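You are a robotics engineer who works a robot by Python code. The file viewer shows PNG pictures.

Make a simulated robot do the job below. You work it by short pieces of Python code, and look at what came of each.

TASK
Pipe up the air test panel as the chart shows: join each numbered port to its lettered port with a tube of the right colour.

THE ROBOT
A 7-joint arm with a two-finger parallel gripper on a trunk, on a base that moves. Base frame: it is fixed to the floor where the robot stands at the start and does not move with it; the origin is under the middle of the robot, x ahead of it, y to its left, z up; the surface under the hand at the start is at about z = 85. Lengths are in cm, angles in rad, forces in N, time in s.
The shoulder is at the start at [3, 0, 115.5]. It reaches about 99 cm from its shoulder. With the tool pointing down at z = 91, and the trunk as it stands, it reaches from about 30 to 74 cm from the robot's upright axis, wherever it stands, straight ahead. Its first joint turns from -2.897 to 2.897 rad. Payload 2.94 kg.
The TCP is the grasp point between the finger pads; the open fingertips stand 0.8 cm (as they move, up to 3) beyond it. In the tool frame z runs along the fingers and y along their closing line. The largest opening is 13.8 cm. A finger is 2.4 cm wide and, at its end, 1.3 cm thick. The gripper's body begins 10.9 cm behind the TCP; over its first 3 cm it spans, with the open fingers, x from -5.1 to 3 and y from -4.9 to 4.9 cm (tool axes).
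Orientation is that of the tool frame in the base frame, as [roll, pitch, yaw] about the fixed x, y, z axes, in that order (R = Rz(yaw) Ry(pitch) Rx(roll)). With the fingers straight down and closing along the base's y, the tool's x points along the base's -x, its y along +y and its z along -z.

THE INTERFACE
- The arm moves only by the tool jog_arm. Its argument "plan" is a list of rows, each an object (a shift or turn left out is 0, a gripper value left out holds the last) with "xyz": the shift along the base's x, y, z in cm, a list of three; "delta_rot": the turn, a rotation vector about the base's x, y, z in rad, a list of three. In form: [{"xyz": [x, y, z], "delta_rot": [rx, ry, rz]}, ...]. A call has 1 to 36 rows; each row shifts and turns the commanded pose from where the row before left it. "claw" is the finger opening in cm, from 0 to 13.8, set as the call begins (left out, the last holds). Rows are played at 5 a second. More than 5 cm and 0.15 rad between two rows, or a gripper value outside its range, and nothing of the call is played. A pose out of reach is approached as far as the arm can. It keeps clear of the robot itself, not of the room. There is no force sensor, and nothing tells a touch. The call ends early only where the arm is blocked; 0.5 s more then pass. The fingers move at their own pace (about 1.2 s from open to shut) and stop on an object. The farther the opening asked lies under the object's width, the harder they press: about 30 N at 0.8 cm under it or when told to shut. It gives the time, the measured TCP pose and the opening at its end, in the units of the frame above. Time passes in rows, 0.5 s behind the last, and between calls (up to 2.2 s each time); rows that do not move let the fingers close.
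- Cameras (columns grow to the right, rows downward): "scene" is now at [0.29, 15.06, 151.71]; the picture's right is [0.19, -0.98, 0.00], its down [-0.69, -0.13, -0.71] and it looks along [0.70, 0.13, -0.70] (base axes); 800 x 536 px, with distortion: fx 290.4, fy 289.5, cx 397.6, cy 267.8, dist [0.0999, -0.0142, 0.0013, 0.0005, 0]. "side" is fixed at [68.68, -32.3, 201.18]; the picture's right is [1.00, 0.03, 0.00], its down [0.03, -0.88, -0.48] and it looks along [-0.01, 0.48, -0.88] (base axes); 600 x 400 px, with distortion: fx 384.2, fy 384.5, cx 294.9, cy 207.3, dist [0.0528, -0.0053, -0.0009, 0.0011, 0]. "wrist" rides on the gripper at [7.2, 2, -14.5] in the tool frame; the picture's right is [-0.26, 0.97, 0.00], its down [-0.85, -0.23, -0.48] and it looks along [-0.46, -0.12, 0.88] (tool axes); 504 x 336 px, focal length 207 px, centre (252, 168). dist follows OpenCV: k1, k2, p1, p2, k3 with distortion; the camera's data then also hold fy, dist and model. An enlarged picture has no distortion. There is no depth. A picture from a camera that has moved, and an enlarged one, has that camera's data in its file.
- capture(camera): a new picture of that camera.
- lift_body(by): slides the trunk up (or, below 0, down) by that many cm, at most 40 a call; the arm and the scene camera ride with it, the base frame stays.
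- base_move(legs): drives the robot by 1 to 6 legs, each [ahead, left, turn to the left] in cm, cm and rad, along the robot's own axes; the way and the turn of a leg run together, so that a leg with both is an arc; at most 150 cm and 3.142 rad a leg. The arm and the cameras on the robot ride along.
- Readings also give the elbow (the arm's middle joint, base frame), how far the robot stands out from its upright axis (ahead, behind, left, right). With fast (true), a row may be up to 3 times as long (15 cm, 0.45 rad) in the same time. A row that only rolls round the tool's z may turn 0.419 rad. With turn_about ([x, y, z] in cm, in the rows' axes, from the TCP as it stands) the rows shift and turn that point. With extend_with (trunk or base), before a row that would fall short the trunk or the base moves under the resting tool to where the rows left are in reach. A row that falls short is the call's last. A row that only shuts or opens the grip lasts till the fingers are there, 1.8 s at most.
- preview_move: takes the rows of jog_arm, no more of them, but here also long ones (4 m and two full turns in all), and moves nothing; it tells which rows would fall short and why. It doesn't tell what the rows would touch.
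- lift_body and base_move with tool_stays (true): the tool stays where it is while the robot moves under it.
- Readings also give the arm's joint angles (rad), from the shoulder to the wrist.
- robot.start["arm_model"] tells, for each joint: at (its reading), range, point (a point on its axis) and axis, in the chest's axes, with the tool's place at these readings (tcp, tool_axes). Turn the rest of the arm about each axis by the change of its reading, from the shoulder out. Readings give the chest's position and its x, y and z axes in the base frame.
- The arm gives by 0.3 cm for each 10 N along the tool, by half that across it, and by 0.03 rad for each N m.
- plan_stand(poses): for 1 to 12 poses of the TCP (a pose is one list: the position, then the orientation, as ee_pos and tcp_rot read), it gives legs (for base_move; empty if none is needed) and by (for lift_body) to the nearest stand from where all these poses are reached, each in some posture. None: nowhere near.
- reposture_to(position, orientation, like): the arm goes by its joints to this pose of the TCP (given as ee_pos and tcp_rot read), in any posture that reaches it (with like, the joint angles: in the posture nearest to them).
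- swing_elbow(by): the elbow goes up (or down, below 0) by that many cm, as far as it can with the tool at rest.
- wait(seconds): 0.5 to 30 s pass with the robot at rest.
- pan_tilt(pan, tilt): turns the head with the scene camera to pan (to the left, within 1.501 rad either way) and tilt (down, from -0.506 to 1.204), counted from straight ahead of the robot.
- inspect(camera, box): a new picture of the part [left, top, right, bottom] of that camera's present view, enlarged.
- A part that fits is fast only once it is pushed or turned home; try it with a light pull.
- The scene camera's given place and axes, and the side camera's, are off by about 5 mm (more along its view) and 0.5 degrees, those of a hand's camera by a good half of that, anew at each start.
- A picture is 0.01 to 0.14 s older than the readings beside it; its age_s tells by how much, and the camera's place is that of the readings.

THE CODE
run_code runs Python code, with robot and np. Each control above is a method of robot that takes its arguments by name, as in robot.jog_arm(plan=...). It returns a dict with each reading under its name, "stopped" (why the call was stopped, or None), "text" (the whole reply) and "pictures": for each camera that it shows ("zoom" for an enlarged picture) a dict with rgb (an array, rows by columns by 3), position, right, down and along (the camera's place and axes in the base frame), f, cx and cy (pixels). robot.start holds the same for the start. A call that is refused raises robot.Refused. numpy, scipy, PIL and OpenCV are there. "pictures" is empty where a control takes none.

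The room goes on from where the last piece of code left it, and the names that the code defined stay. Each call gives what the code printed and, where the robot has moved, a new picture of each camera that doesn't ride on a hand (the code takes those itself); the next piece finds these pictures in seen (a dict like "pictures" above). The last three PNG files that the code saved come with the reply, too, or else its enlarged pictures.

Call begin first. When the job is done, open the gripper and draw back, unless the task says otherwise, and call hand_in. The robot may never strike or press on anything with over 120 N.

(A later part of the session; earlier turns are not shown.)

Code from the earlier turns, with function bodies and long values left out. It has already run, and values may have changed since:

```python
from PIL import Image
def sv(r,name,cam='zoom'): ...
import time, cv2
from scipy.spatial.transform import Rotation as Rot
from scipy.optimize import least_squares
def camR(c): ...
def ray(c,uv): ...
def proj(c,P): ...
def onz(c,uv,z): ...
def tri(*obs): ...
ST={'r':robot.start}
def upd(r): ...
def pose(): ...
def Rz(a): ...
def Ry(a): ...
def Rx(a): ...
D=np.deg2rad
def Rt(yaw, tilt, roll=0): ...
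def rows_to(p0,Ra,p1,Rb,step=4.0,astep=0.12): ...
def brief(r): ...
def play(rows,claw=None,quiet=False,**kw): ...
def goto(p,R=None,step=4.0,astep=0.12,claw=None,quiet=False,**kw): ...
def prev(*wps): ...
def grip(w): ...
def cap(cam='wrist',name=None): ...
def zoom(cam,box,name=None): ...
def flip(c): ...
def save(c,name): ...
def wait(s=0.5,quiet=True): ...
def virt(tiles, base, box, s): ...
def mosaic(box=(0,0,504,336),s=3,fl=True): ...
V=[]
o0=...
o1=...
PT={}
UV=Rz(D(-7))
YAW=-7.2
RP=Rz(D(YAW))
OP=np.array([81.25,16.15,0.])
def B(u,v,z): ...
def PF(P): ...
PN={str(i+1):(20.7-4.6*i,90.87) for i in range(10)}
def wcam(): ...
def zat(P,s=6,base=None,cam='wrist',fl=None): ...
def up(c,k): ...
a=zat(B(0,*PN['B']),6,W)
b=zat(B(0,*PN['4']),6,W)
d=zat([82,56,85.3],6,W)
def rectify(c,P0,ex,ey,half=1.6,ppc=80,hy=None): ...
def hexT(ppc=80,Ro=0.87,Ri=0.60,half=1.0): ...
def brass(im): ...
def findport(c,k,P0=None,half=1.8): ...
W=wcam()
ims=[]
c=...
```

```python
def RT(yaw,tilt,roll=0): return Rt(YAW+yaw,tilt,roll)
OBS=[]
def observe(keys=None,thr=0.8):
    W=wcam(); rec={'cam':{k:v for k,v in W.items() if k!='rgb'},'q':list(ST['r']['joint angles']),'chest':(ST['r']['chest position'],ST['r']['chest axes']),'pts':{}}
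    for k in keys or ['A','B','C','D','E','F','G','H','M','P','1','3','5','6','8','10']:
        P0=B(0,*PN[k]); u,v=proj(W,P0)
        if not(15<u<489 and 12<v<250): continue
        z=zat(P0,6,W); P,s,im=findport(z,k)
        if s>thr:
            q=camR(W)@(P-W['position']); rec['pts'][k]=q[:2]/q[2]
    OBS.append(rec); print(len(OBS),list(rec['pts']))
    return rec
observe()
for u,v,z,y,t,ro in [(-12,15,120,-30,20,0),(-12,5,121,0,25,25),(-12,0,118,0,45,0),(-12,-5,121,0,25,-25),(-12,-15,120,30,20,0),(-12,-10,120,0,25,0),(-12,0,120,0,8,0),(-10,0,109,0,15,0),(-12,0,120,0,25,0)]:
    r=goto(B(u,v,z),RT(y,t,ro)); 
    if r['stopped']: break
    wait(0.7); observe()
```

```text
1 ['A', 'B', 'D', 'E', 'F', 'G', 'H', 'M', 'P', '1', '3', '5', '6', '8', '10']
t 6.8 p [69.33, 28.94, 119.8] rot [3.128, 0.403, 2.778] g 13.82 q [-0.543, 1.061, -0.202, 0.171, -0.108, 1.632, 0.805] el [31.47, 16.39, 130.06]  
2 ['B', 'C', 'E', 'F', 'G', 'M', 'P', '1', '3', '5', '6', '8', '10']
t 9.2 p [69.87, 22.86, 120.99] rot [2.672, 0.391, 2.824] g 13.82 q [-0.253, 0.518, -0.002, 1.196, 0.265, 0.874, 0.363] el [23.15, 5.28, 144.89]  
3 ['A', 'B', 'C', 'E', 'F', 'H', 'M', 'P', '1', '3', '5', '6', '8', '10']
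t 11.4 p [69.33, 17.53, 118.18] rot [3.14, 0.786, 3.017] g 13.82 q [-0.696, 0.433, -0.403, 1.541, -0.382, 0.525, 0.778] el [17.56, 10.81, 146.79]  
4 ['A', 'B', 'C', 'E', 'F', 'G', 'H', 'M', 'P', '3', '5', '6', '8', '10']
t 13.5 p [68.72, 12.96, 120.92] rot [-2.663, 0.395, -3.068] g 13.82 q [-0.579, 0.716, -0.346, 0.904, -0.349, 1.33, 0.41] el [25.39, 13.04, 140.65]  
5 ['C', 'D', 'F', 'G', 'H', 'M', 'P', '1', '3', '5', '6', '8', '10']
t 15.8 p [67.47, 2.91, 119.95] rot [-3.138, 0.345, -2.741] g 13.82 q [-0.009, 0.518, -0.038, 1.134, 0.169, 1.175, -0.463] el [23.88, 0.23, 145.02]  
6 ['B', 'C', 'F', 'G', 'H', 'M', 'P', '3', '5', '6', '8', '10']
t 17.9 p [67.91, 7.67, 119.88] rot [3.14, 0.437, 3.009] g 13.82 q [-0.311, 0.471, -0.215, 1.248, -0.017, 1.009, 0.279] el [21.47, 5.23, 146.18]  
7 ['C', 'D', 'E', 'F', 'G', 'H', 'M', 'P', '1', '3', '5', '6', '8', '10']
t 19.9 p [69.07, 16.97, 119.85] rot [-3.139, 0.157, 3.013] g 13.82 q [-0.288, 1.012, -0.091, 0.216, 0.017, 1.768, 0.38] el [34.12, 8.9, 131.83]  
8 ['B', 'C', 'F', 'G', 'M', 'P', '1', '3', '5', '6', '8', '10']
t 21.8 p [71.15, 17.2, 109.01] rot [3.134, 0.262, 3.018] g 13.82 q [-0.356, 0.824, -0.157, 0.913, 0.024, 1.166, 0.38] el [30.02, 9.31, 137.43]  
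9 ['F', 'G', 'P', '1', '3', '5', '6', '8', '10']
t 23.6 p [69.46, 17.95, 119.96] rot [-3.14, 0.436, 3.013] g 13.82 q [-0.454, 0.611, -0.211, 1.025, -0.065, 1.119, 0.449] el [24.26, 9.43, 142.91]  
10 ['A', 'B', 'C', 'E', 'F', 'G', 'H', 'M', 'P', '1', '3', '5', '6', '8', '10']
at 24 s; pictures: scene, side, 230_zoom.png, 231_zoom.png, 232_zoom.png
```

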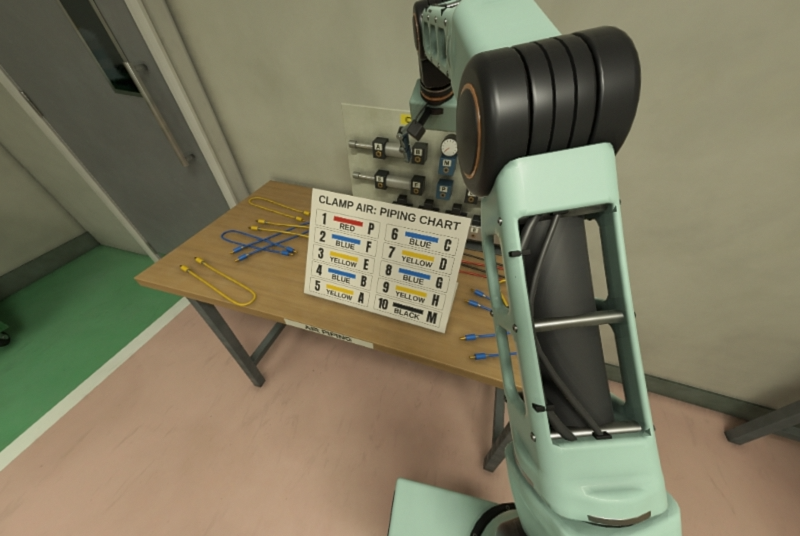

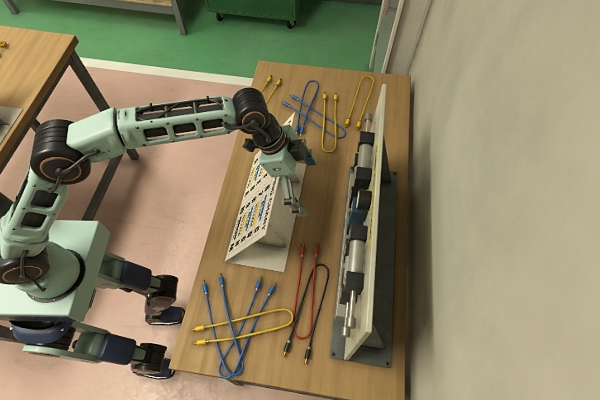

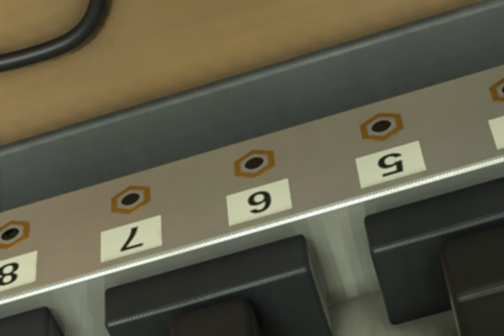

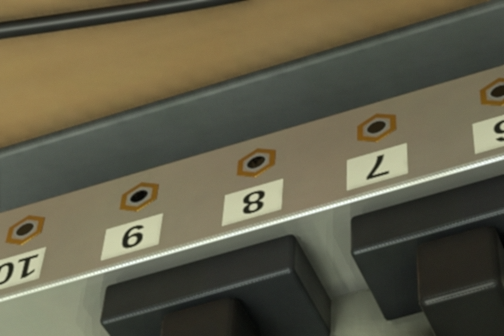

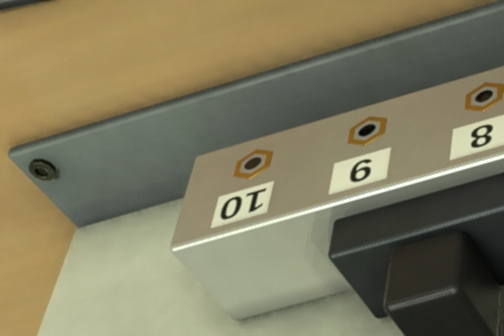

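```python
keys=sorted({k for o in OBS for k in o['pts']})
def ba(use='cam',perview=False):
    def unpack(x):
        return x[:3],Rot.from_rotvec(x[3:6]).as_matrix(),{k:x[6+3*i:9+3*i] for i,k in enumerate(keys)}
    Cn=camR(OBS[0]['cam'])@OBS[0]['cam']['tR']; cn=np.array([7.2,2,-14.5])
    n0=6+3*len(keys)
    def res(x):
        dt,dR,PP=unpack(x); out=[]
        for j,o in enumerate(OBS):
            c=o['cam']
            if use=='cam': C=camR(c); pos=np.array(c['position'])
            else: C=Cn@c['tR'].T; pos=c['tp']+c['tR']@cn
            pos=pos+C.T@dt; C=dR@C
            if perview:
                e=x[n0+6*j:n0+6*j+6]; pos=pos+e[:3]; C=Rot.from_rotvec(e[3:]).as_matrix()@C
                out+=list(e[:3]/0.04)+list(e[3:]/0.002)
            for k,m in o['pts'].items():
                q=C@(PP[k]-pos); out+=list((q[:2]/q[2]-m)/0.0005)
        out+=list(x[:3]/0.3)+list(x[3:6]/0.006)
        return np.array(out)
    x0=np.r_[np.zeros(6),np.concatenate([B(0,*PN[k]) for k in keys]),np.zeros(6*len(OBS) if perview else 0)]
    s=least_squares(res,x0); dt,dR,PP=unpack(s.x)
    print(use,perview,'rms',np.sqrt(np.mean(s.fun**2)),'dt',dt.round(3),'drot deg',np.rad2deg(s.x[3:6]))
    cov=np.linalg.inv(s.jac.T@s.jac); print(' sd',np.sqrt(np.diag(cov))[:9].round(4)*100)
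    if perview: print((s.x[n0:].reshape(-1,6)*[10,10,10,1000,1000,1000]))
    return dt,dR,PP
ba('cam'); ba('tcp'); ba('tcp',True); dt,dR,PP=ba('cam',True)
np.set_printoptions(precision=3)
for k in keys: print(k,PF(PP[k]))
Image.new('RGB',(8,8)).save('a.png')
```

```text
cam False rms 3.515967283445834 dt [-0.08  0.03 -0.35] drot deg [-0.05  0.19 -0.04]
 sd [1.53 1.91 1.13 0.04 0.03 0.02 2.88 2.05 3.81]
tcp False rms 2.5453460889871113 dt [-0.21 -0.09 -0.34] drot deg [ 0.01 -0.03  0.1 ]
 sd [1.53 1.91 1.13 0.04 0.03 0.02 2.87 2.05 3.79]
tcp True rms 0.32718123575521857 dt [-0.15  0.02 -0.13] drot deg [0.17 0.06 0.18]
 sd [ 6.45  6.79  7.96  0.22  0.16  0.17 11.1   9.3  12.88]
[[-0.07 -0.15 -0.39  0.26  0.16 -1.49]
 [-0.03  0.13  0.58  0.52  1.05  1.39]
 [ 0.25  0.14 -0.08 -1.04  0.66  0.3 ]
 [-0.45 -0.32 -0.3  -0.5   0.61  0.69]
 [-0.22 -0.    0.37  0.15  0.82  1.25]
 [-0.37  0.05 -0.18 -0.21  0.04 -0.09]
 [ 0.5   0.1   0.43 -1.49 -1.35 -2.03]
 [-0.16 -0.14 -0.19  0.56 -0.09 -0.82]
 [ 0.23  0.1   0.13  1.76  0.66  0.07]
 [ 0.32  0.09 -0.36  0.31 -2.45  1.07]]
cam True rms 0.3695057648702034 dt [-0.06  0.04 -0.24] drot deg [ 0.16  0.09 -0.05]
 sd [ 6.44  6.8   7.99  0.22  0.16  0.17 11.14  9.32 12.91]
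[[-0.42  0.14 -0.76 -1.07 -0.6  -0.15]
 [ 0.24 -0.08  0.63  1.61  0.39  0.51]
 [-0.05  0.19 -0.12 -0.91  0.86  0.52]
 [-0.7  -0.1   0.33 -0.44  0.29  0.72]
 [ 0.62 -0.46  0.1   0.2   0.73 -0.29]
 [ 0.02 -0.19  0.01 -0.24  0.   -0.45]
 [-0.24  0.5  -0.05 -0.08 -1.15 -1.38]
 [ 0.13  0.46  0.14 -0.48 -0.88 -0.  ]
 [ 0.28  0.24  0.14  0.82 -0.42 -1.  ]
 [ 0.12 -0.7  -0.42  0.91  0.96  1.42]]
1 [-0.159 20.713 91.054]
10 [ -0.089 -20.859  90.936]
3 [-0.126 11.477 91.002]
5 [-0.121  2.233 90.99 ]
6 [-0.116 -2.388 90.98 ]
8 [ -0.105 -11.624  90.962]
A [ -0.085  20.451 114.041]
B [ -0.057   8.4   113.998]
C [ -0.054  -8.679 113.968]
D [ -0.044 -20.704 113.939]
E [ -0.103  20.487 103.983]
F [ -0.084   8.428 103.947]
G [ -0.066  -8.655 103.91 ]
H [ -0.07  -20.683 103.902]
M [ -0.057  -0.14  111.97 ]
P [ -0.078  -0.116 103.933]
at 24 s; pictures: a.png
```

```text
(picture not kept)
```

```python
PN={str(i+1):(20.7-4.6*i,6.0) for i in range(10)}
PN.update(A=(20.5,29),B=(8.5,29),C=(-8.5,29),D=(-20.5,29),E=(20.5,19),F=(8.5,19),G=(-8.5,19),H=(-20.5,19),P=(0,19),M=(0,27))
Cs=[camR(o['cam'])@o['cam']['tR'] for o in OBS]; Cn=Rot.from_matrix(Cs).mean().as_matrix()
cn=np.mean([o['cam']['tR'].T@(o['cam']['position']-o['cam']['tp']) for o in OBS],0); print(cn,Cn)
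print(np.std([o['cam']['tR'].T@(o['cam']['position']-o['cam']['tp']) for o in OBS],0))
def fused(c):
    # tool pose from the TCP reading and the camera's given pose, averaged
    R2=camR(c).T@Cn; R=Rot.from_matrix([c['tR'],R2]).mean().as_matrix()
    pc=(np.array(c['position'])+c['tp']+c['tR']@cn)/2
    return pc-R@cn,R
def ba2(use,fixz=None):
    def res(x):
        out=[]; Rp=Rz(x[9]); op=x[6:9]
        for j,o in enumerate(OBS):
            c=o['cam']; p,R=fused(c) if use=='f' else (c['tp'],c['tR'])
            e=x[11+6*j:17+6*j]; p=p+e[:3]; R=Rot.from_rotvec(e[3:]).as_matrix()@R
            out+=list(e[:3]/0.03)+list(e[3:]/0.0012)
            pos=p+R@(cn+x[:3]); C=Rot.from_rotvec(x[3:6]).as_matrix()@Cn@R.T
            for k,m in o['pts'].items():
                q=C@(op+Rp@np.array([x[10]*k.isdigit(),*PN[k]])-pos); out+=list((q[:2]/q[2]-m)/0.0003)
        out+=list(x[:3]/0.3)+list(x[3:6]/0.006)
        return np.array(out)
    x0=np.r_[np.zeros(6),81.2,16.1,85,D(-7.2),0,np.zeros(6*len(OBS))]
    s=least_squares(res,x0); cov=np.linalg.inv(s.jac.T@s.jac)
    print(use,'rms',np.sqrt(np.mean(s.fun**2)),s.x[:3],np.rad2deg(s.x[3:6]),s.x[6:9],np.rad2deg(s.x[9]),s.x[10],'sd',np.sqrt(np.diag(cov))[[0,1,2,6,7,8]])
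    print(np.sqrt((s.x[11:].reshape(-1,6)**2).mean(0))*[10,10,10,1000,1000,1000])
    return s.x
ba2('t'); X=ba2('f')
Image.new('RGB',(8,8)).save('a.png')
```

```text
[  7.318   1.985 -14.53 ] [[-0.262  0.965 -0.   ]
 [-0.849 -0.231 -0.476]
 [-0.459 -0.125  0.88 ]]
[0.077 0.065 0.058]
t rms 1.1688643647155328 [-0.128 -0.102 -0.073] [0.283 0.118 0.1  ] [81.335 15.929 85.055] -7.038958012699727 0.05109388375697025 sd [0.043 0.048 0.042 0.043 0.039 0.041]
[0.452 0.398 0.41  1.216 0.937 1.121]
f rms 1.1635208409608226 [-0.084 -0.064 -0.122] [0.284 0.131 0.091] [81.276 15.968 85.083] -7.054460446503249 0.05040376011755171 sd [0.043 0.048 0.042 0.043 0.039 0.041]
[0.405 0.465 0.444 0.947 0.692 0.947]
at 24 s; pictures: a.png
```

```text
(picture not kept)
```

```python
def grid(g):
    N={str(i+1):(g[5],(4.5-i)*g[0],0) for i in range(10)}
    for k,v,z in [('A',g[1],g[4]),('B',g[2],g[4]),('C',-g[2],g[4]),('D',-g[1],g[4]),('E',g[1],g[3]),('F',g[2],g[3]),('G',-g[2],g[3]),('H',-g[1],g[3]),('P',0,g[3]),('M',0,g[6])]: N[k]=(0,v,z)
    return N
def ba3(freef=False,fixp=False):
    def res(x):
        out=[]; Rp=Rz(x[9]); op=x[6:9]; N=grid(x[10:17])
        for j,o in enumerate(OBS):
            c=o['cam']; p,R=fused(c)
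            e=x[18+6*j:24+6*j]; p=p+e[:3]; R=Rot.from_rotvec(e[3:]).as_matrix()@R
            out+=list(e[:3]/0.035)+list(e[3:]/0.001)
            pos=p+R@(cn+x[:3]); C=Rot.from_rotvec(x[3:6]).as_matrix()@Cn@R.T
            for k,m in o['pts'].items():
                q=C@(op+Rp@np.array(N[k])-pos); out+=list(((1+x[17])*q[:2]/q[2]-m)/0.0003)
        out+=list(x[:3]/0.3)+list(x[3:6]/0.006)+[x[17]/(0.01 if freef else 1e-5),(x[10]-4.6)/(1e-4 if fixp else 1)]
        return np.array(out)
    x0=np.r_[np.zeros(6),81.2,16.1,91,D(-7.2),4.6,20.5,8.5,13,23,0,21,0,np.zeros(6*len(OBS))]
    s=least_squares(res,x0); cov=np.linalg.inv(s.jac.T@s.jac)
    print('rms',np.sqrt(np.mean(s.fun**2)),'chi2',np.sum(s.fun**2),s.x[:3],np.rad2deg(s.x[3:6]),s.x[6:9],np.rad2deg(s.x[9]),s.x[10:18],'sd',np.sqrt(np.diag(cov))[[0,1,2,6,7,8,10,17]])
    print(np.sqrt((s.x[18:].reshape(-1,6)**2).mean(0))*[10,10,10,1000,1000,1000])
    return s.x
ba3(True); ba3(False); X=ba3(False,True)
Image.new('RGB',(8,8)).save('a.png')
```

```text
rms 0.47193087842238723 chi2 73.4971888228136 [ 0.094 -0.07  -0.157] [0.326 0.122 0.092] [81.22  15.96  91.006] -7.050044525627895 [ 4.619 20.585  8.537 12.944 22.989 -0.009 20.979 -0.001] sd [0.063 0.053 0.057 0.05  0.044 0.076 0.008 0.001]
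[0.38  0.283 0.4   0.912 0.545 0.741]
rms 0.47329384800522495 chi2 73.92233196466569 [ 0.098 -0.066 -0.171] [0.318 0.124 0.092] [81.218 15.961 91.007] -7.04997348520696 [ 4.618 20.582  8.536 12.943 22.987 -0.009 20.977 -0.   ] sd [0.063 0.053 0.052 0.049 0.044 0.076 0.008 0.   ]
[0.38  0.283 0.399 0.915 0.557 0.733]
rms 0.49051920547724964 chi2 79.40100001087065 [ 0.014 -0.078 -0.123] [0.323 0.123 0.092] [81.224 15.956 91.145] -7.049128416458551 [ 4.6   20.508  8.505 12.888 22.895 -0.013 20.893 -0.   ] sd [0.052 0.052 0.048 0.049 0.044 0.047 0.    0.   ]
[0.332 0.372 0.442 0.935 0.552 0.738]
at 24 s; pictures: a.png
```

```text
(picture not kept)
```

```python
CC=Rot.from_rotvec(X[3:6]).as_matrix()@Cn; cc=cn+X[:3]
YAW=float(np.rad2deg(X[9])); RP=Rz(X[9]); OP=np.array([X[6],X[7],0.])
PN={k:(v[1],X[8]+v[2]) for k,v in grid(X[10:17]).items()}
print(cc,YAW,OP,PN['1'],PN['A'])
def fixcam(c):
    # calibrated pose for an unflipped wrist picture
    c['tp'],c['tR']=pose(); p,R=fused(c); c['raw']=(np.array(c['position']),camR(c)); return setpose(c,p,R)
def setpose(c,p,R):
    s=-1 if c.get('fl') else 1
    C=CC@R.T; c['position']=p+R@cc; c['right'],c['down'],c['along']=s*C[0],s*C[1],C[2]; c['p'],c['R']=p,R; return c
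def flip(c):
    h,w=c['rgb'].shape[:2]; d=dict(c); d['fl']=not c.get('fl',False)
    d['rgb']=np.ascontiguousarray(c['rgb'][::-1,::-1]); d['right']=-np.array(c['right']); d['down']=-np.array(c['down'])
    d['cx']=w-1-c['cx']; d['cy']=h-1-c['cy']; return d
def wcam(): return fixcam(cap('wrist'))
def wzoom(box): return fixcam(zoom('wrist',box))
def zat(P,s=6,base=None,cam='wrist'):
    if base is None: base=wcam() if cam=='wrist' else cap(cam)
    h,w=base['rgb'].shape[:2]; u,v=proj(base,P); bw,bh=w/s,h/s
    l=min(max(u-bw/2,0),w-bw); t=min(max(v-bh/2,0),h-bh)
    if cam=='wrist': return flip(wzoom([l,t,l+bw,t+bh]))
    return zoom(cam,[l,t,l+bw,t+bh])
def mosaic(box=(0,0,504,280),s=3):
    base={'f':206.7,'cx':252.,'cy':168.}
    l,t,r,b=box; tw,th=504/s,336/s
    nx=int(np.ceil((r-l)/tw-1e-6)); ny=int(np.ceil((b-t)/th-1e-6)); tiles=[]
    for j in range(ny):
        for i in range(nx):
            x=min(l+i*tw,504-tw); y=min(t+j*th,336-th)
            tiles.append(wzoom([x,y,x+tw,y+th]))
    return flip(virt(tiles,base,box,s))
def toolcam(c): return setpose(dict(c),np.zeros(3),np.eye(3))
def onplane(c,uv,n,d0):
    o,d=ray(c,uv); n=np.array(n,float); return o+d*(d0-o@n)/(d@n)
grip(4.0); G4=mosaic((168,84,336,196),6); save(G4,'a.png')
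grip(1.3); G1=mosaic((168,84,336,196),6); save(G1,'b.png')
```

```text
[  7.332   1.908 -14.653] -7.049128416458551 [81.224 15.956  0.   ] (np.float64(20.700013887684907), np.float64(91.14490650621386)) (np.float64(20.50778475275636), np.float64(114.04013068887349))
t 25.4 p [69.47, 17.94, 119.99] rot [-3.14, 0.436, 3.015] g 4.01 q [-0.452, 0.613, -0.211, 1.021, -0.065, 1.121, 0.447] el [24.59, 9.58, 143.03]  
t 26.0 p [69.47, 17.94, 119.99] rot [-3.14, 0.436, 3.015] g 1.31 q [-0.452, 0.613, -0.211, 1.021, -0.065, 1.121, 0.447] el [24.59, 9.58, 143.03]
at 26 s; pictures: scene, side, a.png, b.png
```

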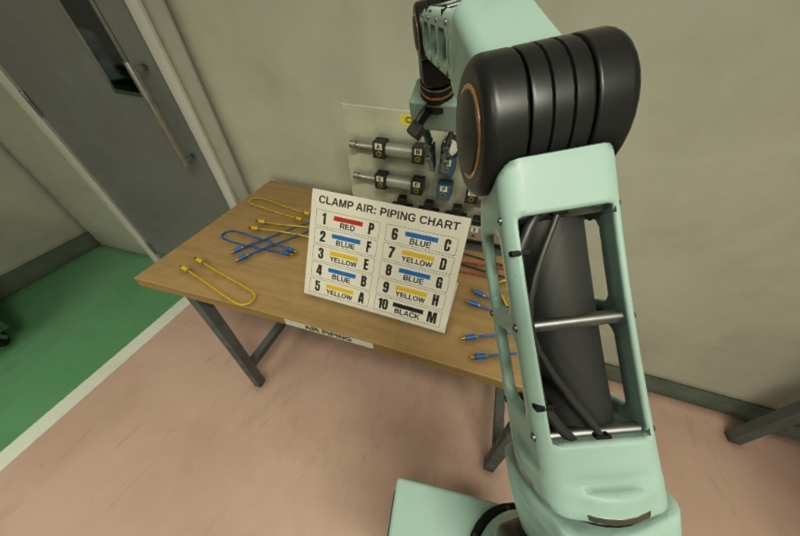

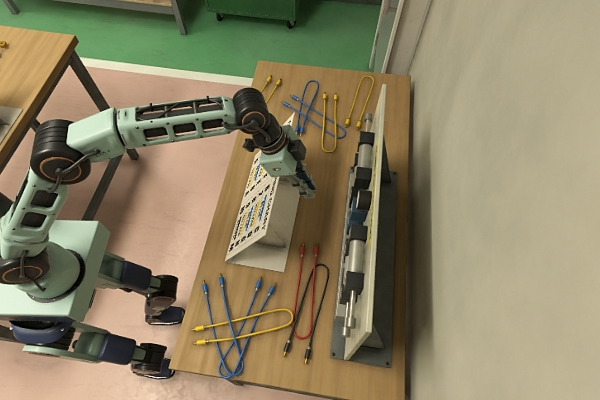

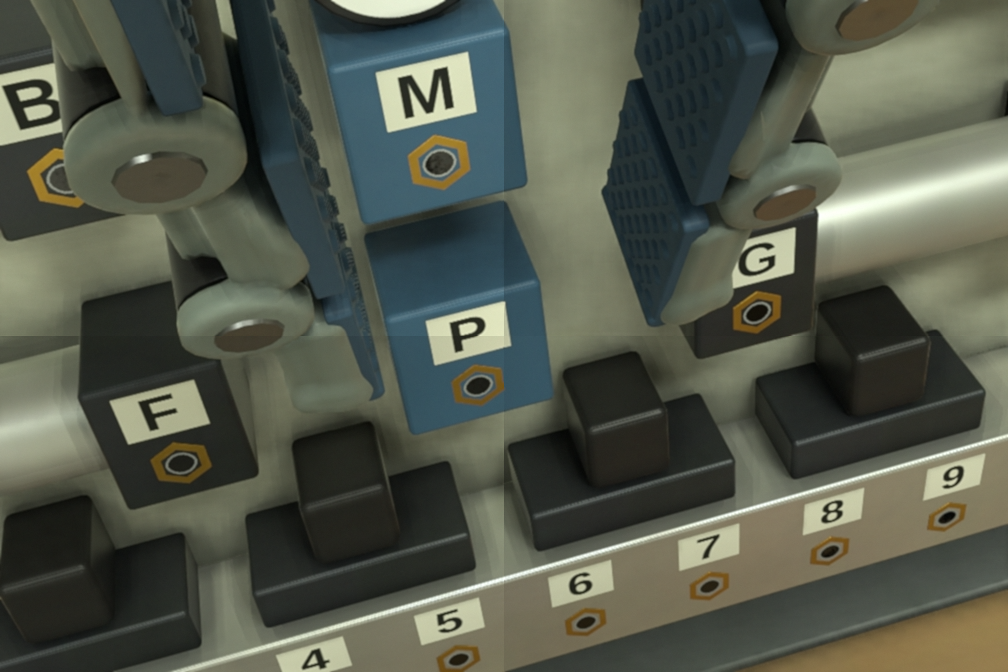

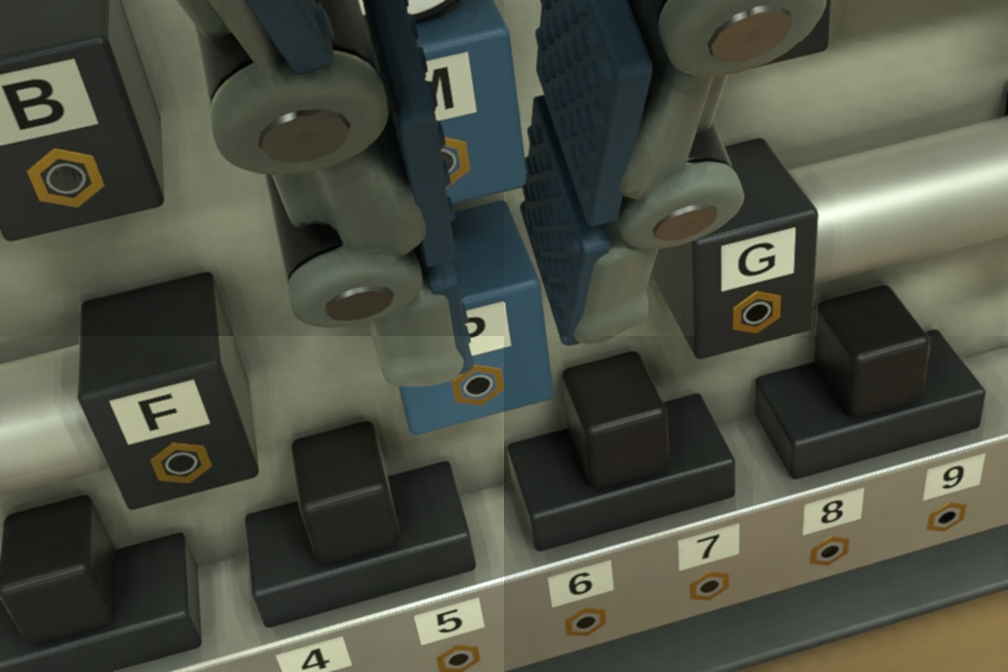

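```python
for G,w,pts in [(G4,4.0,[(652,323),(602,192),(380,398)]),(G1,1.3,[(567,343),(521,205),(470,375)])]:
    T=toolcam(G)
    for uv,x,y in zip(pts,[1.15,-1.15,1.15],[-w/2,-w/2,w/2]):
        print(w,uv,'x-plane',onplane(T,uv,[1,0,0],x),'y-plane',onplane(T,uv,[0,1,0],y))
goto(B(-15,0,126),RT(0,20))
prev(([45,22,125],Rt(-80,0)))
goto([45,22,125],Rt(-80,0)); wait(0.5,False)
p,R=pose()
Sg=zat(p+[0,0,8],3,cam='scene'); save(Sg,'a.png')
Sg2=zat(p+[0,0,0],8,cam='scene'); save(Sg2,'b.png')
```

```text
4.0 (652, 323) x-plane [ 1.15  -2.181  3.154] y-plane [ 1.424 -2.     2.364]
4.0 (602, 192) x-plane [-1.15  -2.089  3.025] y-plane [-0.961 -2.     2.631]
4.0 (380, 398) x-plane [1.15  2.1   3.371] y-plane [ 4.358  2.    -5.983]
1.3 (567, 343) x-plane [ 1.15  -0.818  3.07 ] y-plane [ 1.532 -0.65   1.975]
1.3 (521, 205) x-plane [-1.15  -0.733  2.791] y-plane [-0.883 -0.65   2.242]
1.3 (470, 375) x-plane [1.15  0.703 3.381] y-plane [0.879 0.65  4.172]
t 26.9 p [66.26, 17.91, 125.95] rot [-3.137, 0.351, 3.018] g 1.31 q [-0.429, 0.602, -0.192, 0.838, -0.033, 1.389, 0.414] el [24.1, 8.85, 143.64]  
every row is in reach
t 29.5 p [45.26, 21.81, 125.03] rot [3.136, 0.001, 1.748] g 1.31 q [-0.737, 0.267, -0.34, 1.333, 0.086, 1.552, 1.801] el [13.07, 7.86, 149.15]  
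t 30.0 p [45.3, 21.79, 125.03] rot [3.139, 0.001, 1.751] g 1.31 q [-0.735, 0.271, -0.339, 1.33, 0.087, 1.553, 1.798] el [13.25, 7.99, 149.02]
at 30 s; pictures: scene, side, a.png, b.png
```

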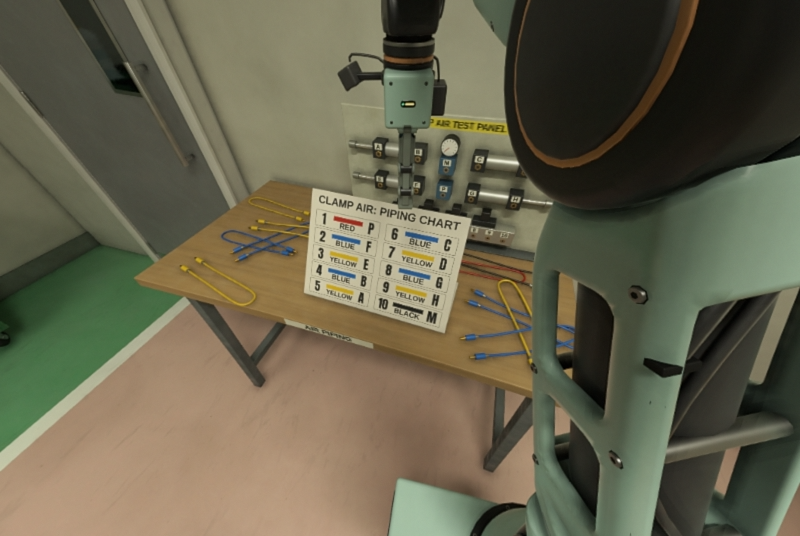

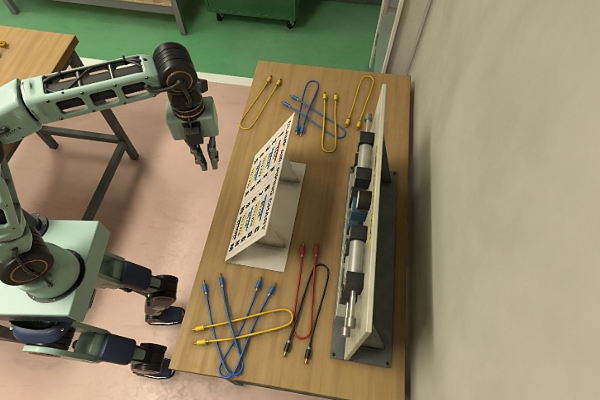

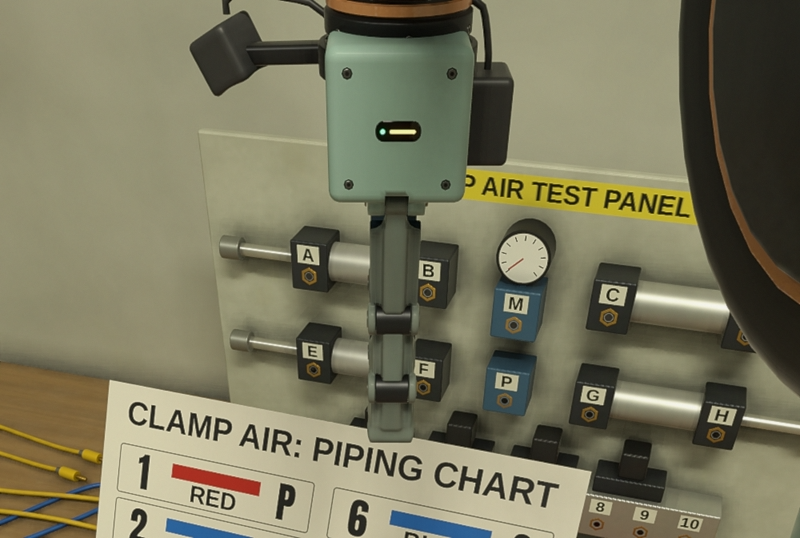

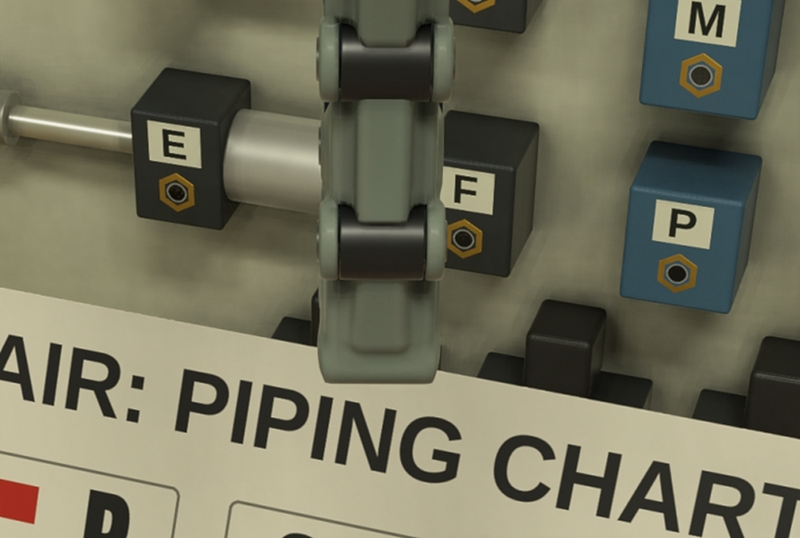

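```python
grip(13.8)
goto([48,5,124],RT(0,0)); 
goto(B(-24,-24,112),RT(0,-15)); wait(0.5,False)
T1=mosaic((0,0,504,280),3); save(T1,'a.png')
goto(B(-8,-28,116),RT(0,-22)) if False else None
```

```text
t 31.3 p [45.3, 21.8, 125.03] rot [3.139, 0.001, 1.751] g 13.81 q [-0.735, 0.271, -0.339, 1.33, 0.087, 1.553, 1.798] el [13.25, 7.99, 149.02]  
t 34.0 p [47.75, 4.91, 124.4] rot [3.14, -0.007, 3.014] g 13.81 q [-0.367, 0.197, -0.316, 1.442, 0.065, 1.518, 0.182] el [12.73, 2.7, 150.24]  
t 35.4 p [54.73, -5.13, 111.64] rot [3.141, -0.258, 3.023] g 13.81 q [-0.112, 0.658, -0.375, 1.168, 0.201, 1.613, -0.119] el [27.54, 1.51, 142.25]  
t 35.9 p [54.73, -5.13, 111.67] rot [-3.139, -0.253, 3.022] g 13.81 q [-0.115, 0.654, -0.375, 1.173, 0.199, 1.607, -0.117] el [27.26, 1.4, 142.17]
at 36 s; pictures: scene, side, a.png
```

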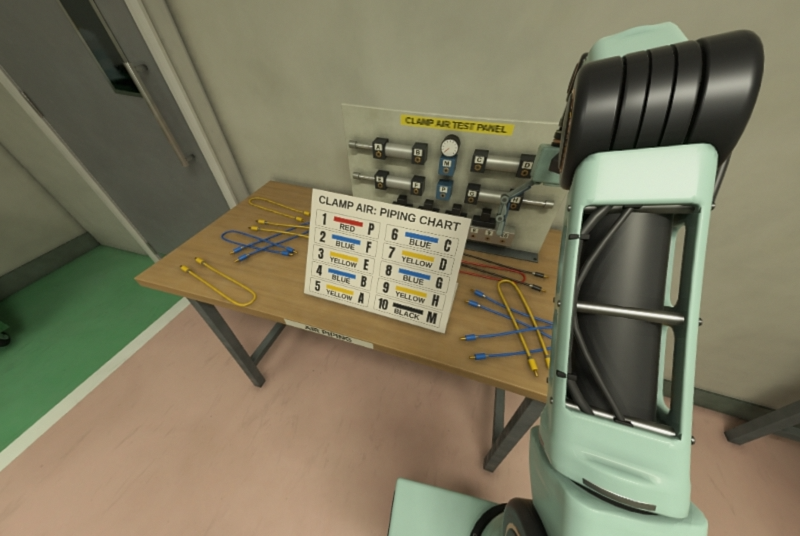

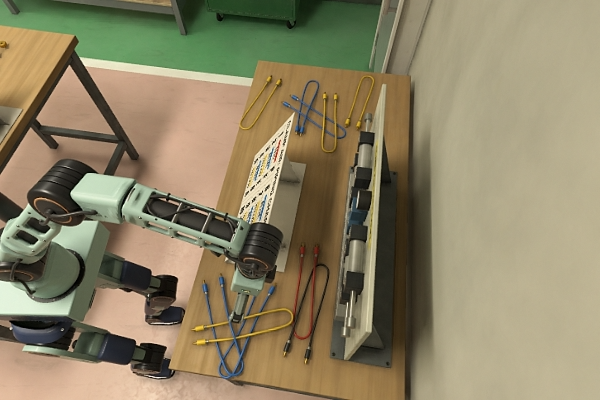

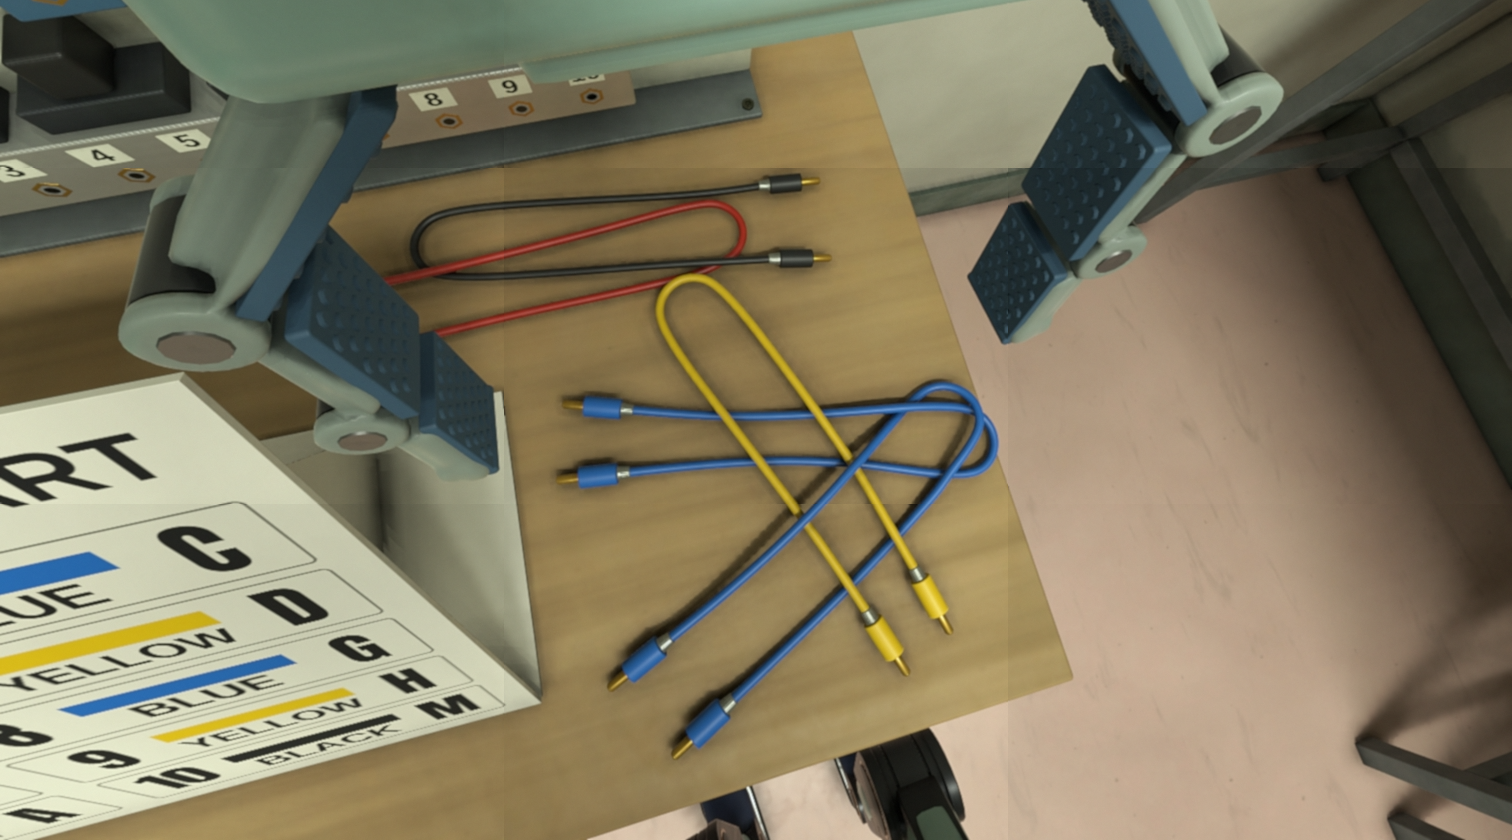

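```python
from PIL import ImageDraw
def topmap(c,u0,u1,v0,v1,z=85.6,ppc=20,gridstep=5,pts=None):
    # picture: up = +u, left = +v
    im=rectify(c,B((u0+u1)/2,(v0+v1)/2,z),-RP[:,1],-RP[:,0],(v1-v0)/2,ppc,(u1-u0)/2)
    I=Image.fromarray(im); d=ImageDraw.Draw(I)
    for u in np.arange(np.ceil(u0/gridstep)*gridstep,u1+1e-6,gridstep):
        y=(u1-u)*ppc; d.text((2,y-5),'%g'%u,fill=(255,255,255))
        for v in np.arange(np.ceil(v0/gridstep)*gridstep,v1+1e-6,gridstep):
            x=(v1-v)*ppc; d.line([x-3,y,x+3,y],fill=(255,255,255)); d.line([x,y-3,x,y+3],fill=(255,255,255))
    for v in np.arange(np.ceil(v0/gridstep)*gridstep,v1+1e-6,gridstep): d.text(((v1-v)*ppc-6,2),'%g'%v,fill=(255,255,255))
    return I
topmap(T1,-46,2,-46,2).save('a.png')
W=wcam()
zs=[zat(onz(T1,uv,85.7),6,W) for uv in [(830,490),(950,430),(700,260),(645,662)]]
Image.fromarray(np.vstack([np.hstack([zs[0]['rgb'],zs[1]['rgb']]),np.hstack([zs[2]['rgb'],zs[3]['rgb']])])).save('b.png')
a=onz(T1,(610,688),85.75); b=onz(T1,(670,641),85.75); e=(a-b)/np.linalg.norm(a-b)
Image.fromarray(rectify(zs[3],(a+b)/2,e,np.cross(e,[0,0,1]),4,100,1.5)).save('c.png')
```

```text
at 36 s; pictures: a.png, b.png, c.png
```

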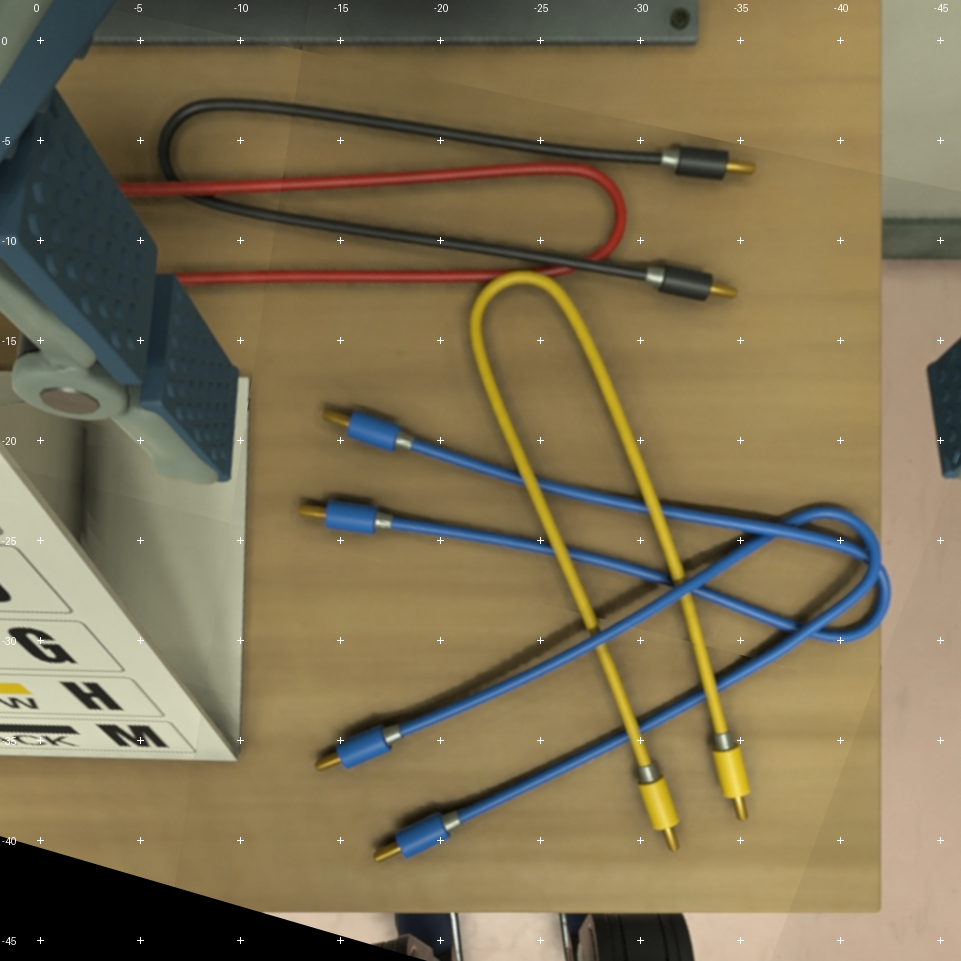

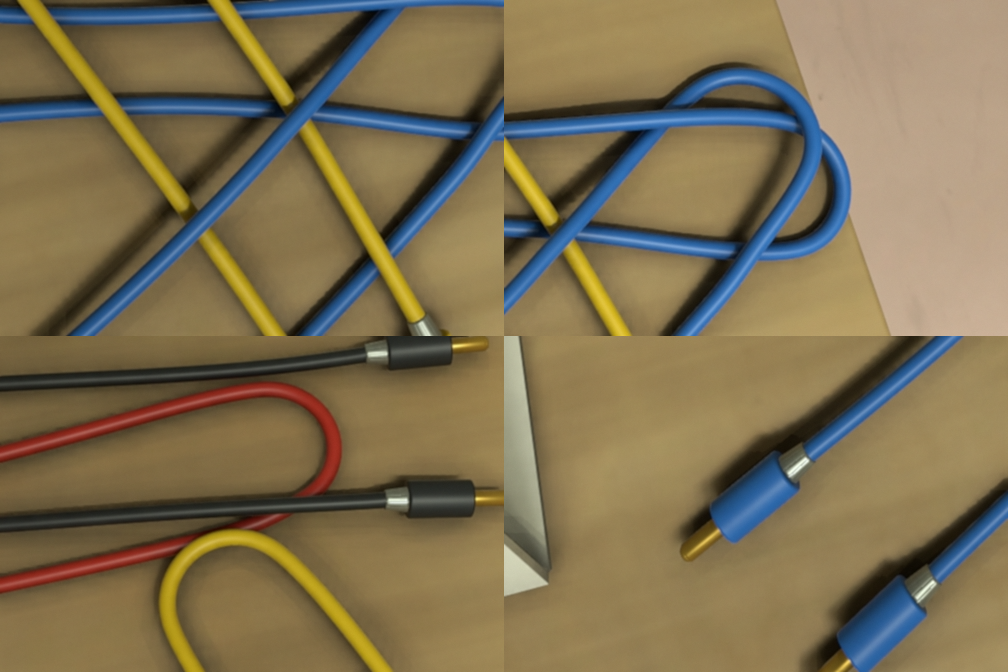

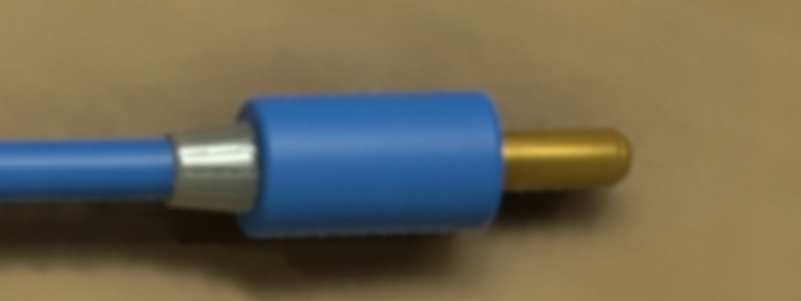

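```python
from scipy.ndimage import map_coordinates
def unit(v): v=np.array(v,float); return v/np.linalg.norm(v)
def prof(s):
    r=np.full(s.shape,-1.0)
    r=np.where((s>=0)&(s<=1.4),np.where(s>1.25,0.15+np.sqrt(np.clip(0.15**2-(s-1.25)**2,0,1)),0.3),r)
    r=np.where((s>=-2.4)&(s<0),0.7,r)
    r=np.where((s>=-3.2)&(s<-2.4),0.35+(s+3.2)/0.8*0.11,r)
    r=np.where((s>=-4.2)&(s<-3.2),0.275,r)
    return r
def infinger(Q,w):
    ay=np.abs(Q[...,1]); ax=np.abs(Q[...,0]); z=Q[...,2]
    a=(ay>w/2-0.02)&(ay<w/2+1.4)&(ax<1.25)&(z<3.05)&(z>-9)
    b=(ay>w/2+0.3)&(ay<w/2+2.6)&(ax<1.45)&(z<0.7)&(z>-9)
    return a|b
def plugpts(F,a,o):
    # outline samples: (s, r, angle) and tangent kind
    e1=o-F; e1=unit(e1-a*(e1@a)); e2=np.cross(a,e1); dist=(o-F)@e1; L=[]
    for s0,s1,n in [(-2.25,-0.15,12),(0.15,1.15,8),(-3.1,-2.55,4)]:
        for s in np.linspace(s0,s1,n):
            r=float(prof(np.array(s))); th=np.arccos(r/dist)
            L+=[(s,r,th,0),(s,r,-th,0)]
    so=(o-F)@a
    for s,r,sg in [(0,0.68,1),(-2.4,0.68,-1),(1.38,0.2,1),(-3.2,0.35,-1)]:
        facing=(so-s)*sg>0
        for th in np.linspace(-1.3,1.3,11 if r>0.5 else 5):
            L.append((s,r,th+np.pi if facing else th,1))
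    L=np.array(L); return L,e1
def plugxyz(F,a,e1,L):
    e1=unit(e1-a*(e1@a)); e2=np.cross(a,e1); s,r,th,k=L.T
    rad=np.cos(th)[:,None]*e1+np.sin(th)[:,None]*e2
    P=F+s[:,None]*a+r[:,None]*rad
    T=np.where(k[:,None]==0,a[None],np.cross(a,rad)); return P,T
def visible(P,F,a,c,w):
    o=c['position']; d=o-P; d/=np.linalg.norm(d,axis=1)[:,None]
    t=np.arange(0.12,9,0.06); Q=P[:,None]+t[None,:,None]*d[:,None]
    s=(Q-F)@a; r=np.linalg.norm(Q-F-s[...,None]*a,axis=2); hid=(r<prof(s)-0.03).any(1)
    if w is not None and 'R' in c: hid|=infinger((Q-c['p'])@c['R'],w).any(1)
    uv=proj(c,P); h,wd=c['rgb'].shape[:2]
    return ~hid&(uv[:,0]>3)&(uv[:,0]<wd-4)&(uv[:,1]>3)&(uv[:,1]<h-4)
def fitplug(cs,F,a,prior,ranges=(0.3,0.2,0.12,0.08,0.06),w=None,verbose=True):
    F=np.array(F,float); a=unit(a)
    ims=[cv2.GaussianBlur(np.sqrt(c['rgb'].astype(np.float32)),(0,0),0.8) for c in cs]
    for rg in ranges:
        data=[]
        for c,im in zip(cs,ims):
            L,e1=plugpts(F,a,c['position']); P,T=plugxyz(F,a,e1,L); ok=visible(P,F,a,c,w if c.get('w') is None else c['w'])
            L=L[ok]; P=P[ok]; T=T[ok]
            if len(L)<2: continue
            uv=proj(c,P); tg=proj(c,P+0.01*T)-uv; tg/=np.linalg.norm(tg,axis=1)[:,None]; n=np.c_[-tg[:,1],tg[:,0]]
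            ppc=c['f']/((F-c['position'])@c['along']); ts=np.arange(-rg*ppc,rg*ppc+0.01,0.25); g=0
            for off in (-1.5,0,1.5):
                q=uv[:,None]+ts[None,:,None]*n[:,None]+off*tg[:,None]
                def smp(q): return np.stack([map_coordinates(im[...,k],[q[...,1],q[...,0]],order=1,mode='nearest') for k in range(3)],-1)
                g=g+smp(q+0.8*n[:,None])-smp(q-0.8*n[:,None])
            g=g/3; lum=g.mean(-1,keepdims=True); mag=np.sqrt((0.6*lum[...,0])**2+((g-lum)**2).sum(-1))
            sc=mag*np.exp(-0.5*(ts/(rg*ppc*1.2))**2); j=sc.argmax(1); m=mag[np.arange(len(j)),j]
            wt=np.clip(m/0.35,0,1)*((j>0)&(j<len(ts)-1))
            data.append((c,L,e1,uv+ts[j][:,None]*n,n,wt,ppc))
        b1=unit(np.cross(a,[0.3,0.5,0.81])); b2=np.cross(a,b1); a0=a
        def un(x): return x[:3],unit(a0+x[3]*b1+x[4]*b2)
        def er(x):
            F_,a_=un(x); return np.concatenate([wt*((proj(c,plugxyz(F_,a_,e1,L)[0])-tar)*n).sum(1)/ppc for c,L,e1,tar,n,wt,ppc in data])
        def res(x):
            e=er(x)/0.02; e=np.sign(e)*np.sqrt(np.log1p(e*e/2)*2)
            return np.r_[e*0.7,prior(*un(x))]
        s=least_squares(res,np.r_[F,0,0],x_scale=0.1); F,a=un(s.x)
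    e=er(s.x)
    if verbose: print('fit n',len(e),'med err',np.median(np.abs(e)).round(3),'out',int((np.abs(e)>0.04).sum()),'sd',np.sqrt(np.diag(np.linalg.inv(s.jac.T@s.jac)))[:5].round(3))
    return F,a
def overlay(c,F,a,w=None,k=2,half=3.6,extra=()):
    L,e1=plugpts(F,a,c['position']); P,T=plugxyz(F,a,e1,L); ok=visible(P,F,a,c,w if c.get('w') is None else c['w'])
    ppc=c['f']/((F-c['position'])@c['along']); k=500/(2*half*ppc); u,v=proj(c,F-0.8*a)
    M=np.array([[k,0,250-k*u],[0,k,250-k*v]]); I=Image.fromarray(cv2.warpAffine(c['rgb'],M,(500,500),flags=cv2.INTER_CUBIC)); d=ImageDraw.Draw(I)
    for q,o in zip(proj(c,P),ok):
        x,y=M@[*q,1]
        if o: d.ellipse([x-1.2,y-1.2,x+1.2,y+1.2],fill=(0,255,0))
        else: d.point([x,y],fill=(255,0,255))
    for E in extra:
        x,y=M@[*proj(c,E),1]; d.line([x-5,y,x+5,y],fill=(255,0,0)); d.line([x,y-5,x,y+5],fill=(255,0,0))
    return np.array(I)
def show(ims,name,cols=3):
    ims=[np.array(i) for i in ims]; h=max(i.shape[0] for i in ims); w=max(i.shape[1] for i in ims); cols=min(cols,len(ims)); rows=-(-len(ims)//cols)
    o=np.zeros((rows*h,cols*w,3),np.uint8)
    for n,i in enumerate(ims): o[n//cols*h:n//cols*h+i.shape[0],n%cols*w:n%cols*w+i.shape[1]]=i
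    Image.fromarray(o).save(name)
ZT=85.04
def tprior(sz=0.05,sa=0.05): return lambda F,a: np.array([((F-1.2*a)[2]-ZT-0.7)/sz,a[2]/sa])
def guess(tip,rear,z=None):
    z=z or ZT+0.7; t=B(*tip,z); r=B(*rear,z); a=unit(t-r); return (t+r)/2+a*0.9,a   # tip end and ferrule's rear end
def desc(F,a): aa=RP.T@a; return 'F %s yaw %.1f pitch %.1f'%(PF(F).round(2),np.rad2deg(np.arctan2(aa[1],aa[0])),np.rad2deg(np.arcsin(aa[2])))
def Fa(tip,rear):
    t=B(*tip,ZT+0.7); r=B(*rear,ZT+0.7); a=unit(t-r); return (t+r)/2+a*0.9,a
out=[]; PL={}
for n,t,r in [('k1',(-12.6,-34.8),(-11.7,-30.2)),('k2',(-6.4,-35.7),(-5.9,-31.1)),('b1',(-18.6,-14.1),(-20.2,-18.6)),('b2',(-23.4,-12.9),(-24.1,-17.6)),('b3',(-36.3,-13.8),(-34.6,-18)),('y1',(-40.5,-31.8),(-36.2,-30.2))]:
    F,a=Fa(t,r); z=zat(F-a,6,W); F,a=fitplug([z],F,a,tprior()); print(n,desc(F,a)); out.append(overlay(z,F,a)); PL[n]=(F,a,[z])
show(out,'a.png')
```

```text
fit n 72 med err 0.014 out 0 sd [0.019 0.017 0.053 0.011 0.018]
k1 F [-12.39 -33.35  85.72] yaw -102.1 pitch -0.1
fit n 72 med err 0.016 out 2 sd [0.026 0.018 0.054 0.012 0.015]
k2 F [ -6.37 -34.2   85.84] yaw -100.1 pitch 5.9
fit n 72 med err 0.007 out 0 sd [0.012 0.009 0.054 0.005 0.019]
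b1 F [-19.15 -15.55  85.8 ] yaw 71.6 pitch 3.5
fit n 72 med err 0.004 out 0 sd [0.007 0.01  0.054 0.006 0.019]
b2 F [-23.66 -14.38  85.8 ] yaw 82.2 pitch 3.1
fit n 72 med err 0.007 out 0 sd [0.01  0.011 0.051 0.007 0.017]
b3 F [-35.73 -15.1   85.72] yaw 113.2 pitch -0.7
fit n 70 med err 0.015 out 1 sd [0.016 0.01  0.049 0.007 0.015]
y1 F [-39.12 -31.24  85.68] yaw -160.7 pitch -1.4
at 36 s; pictures: a.png
```

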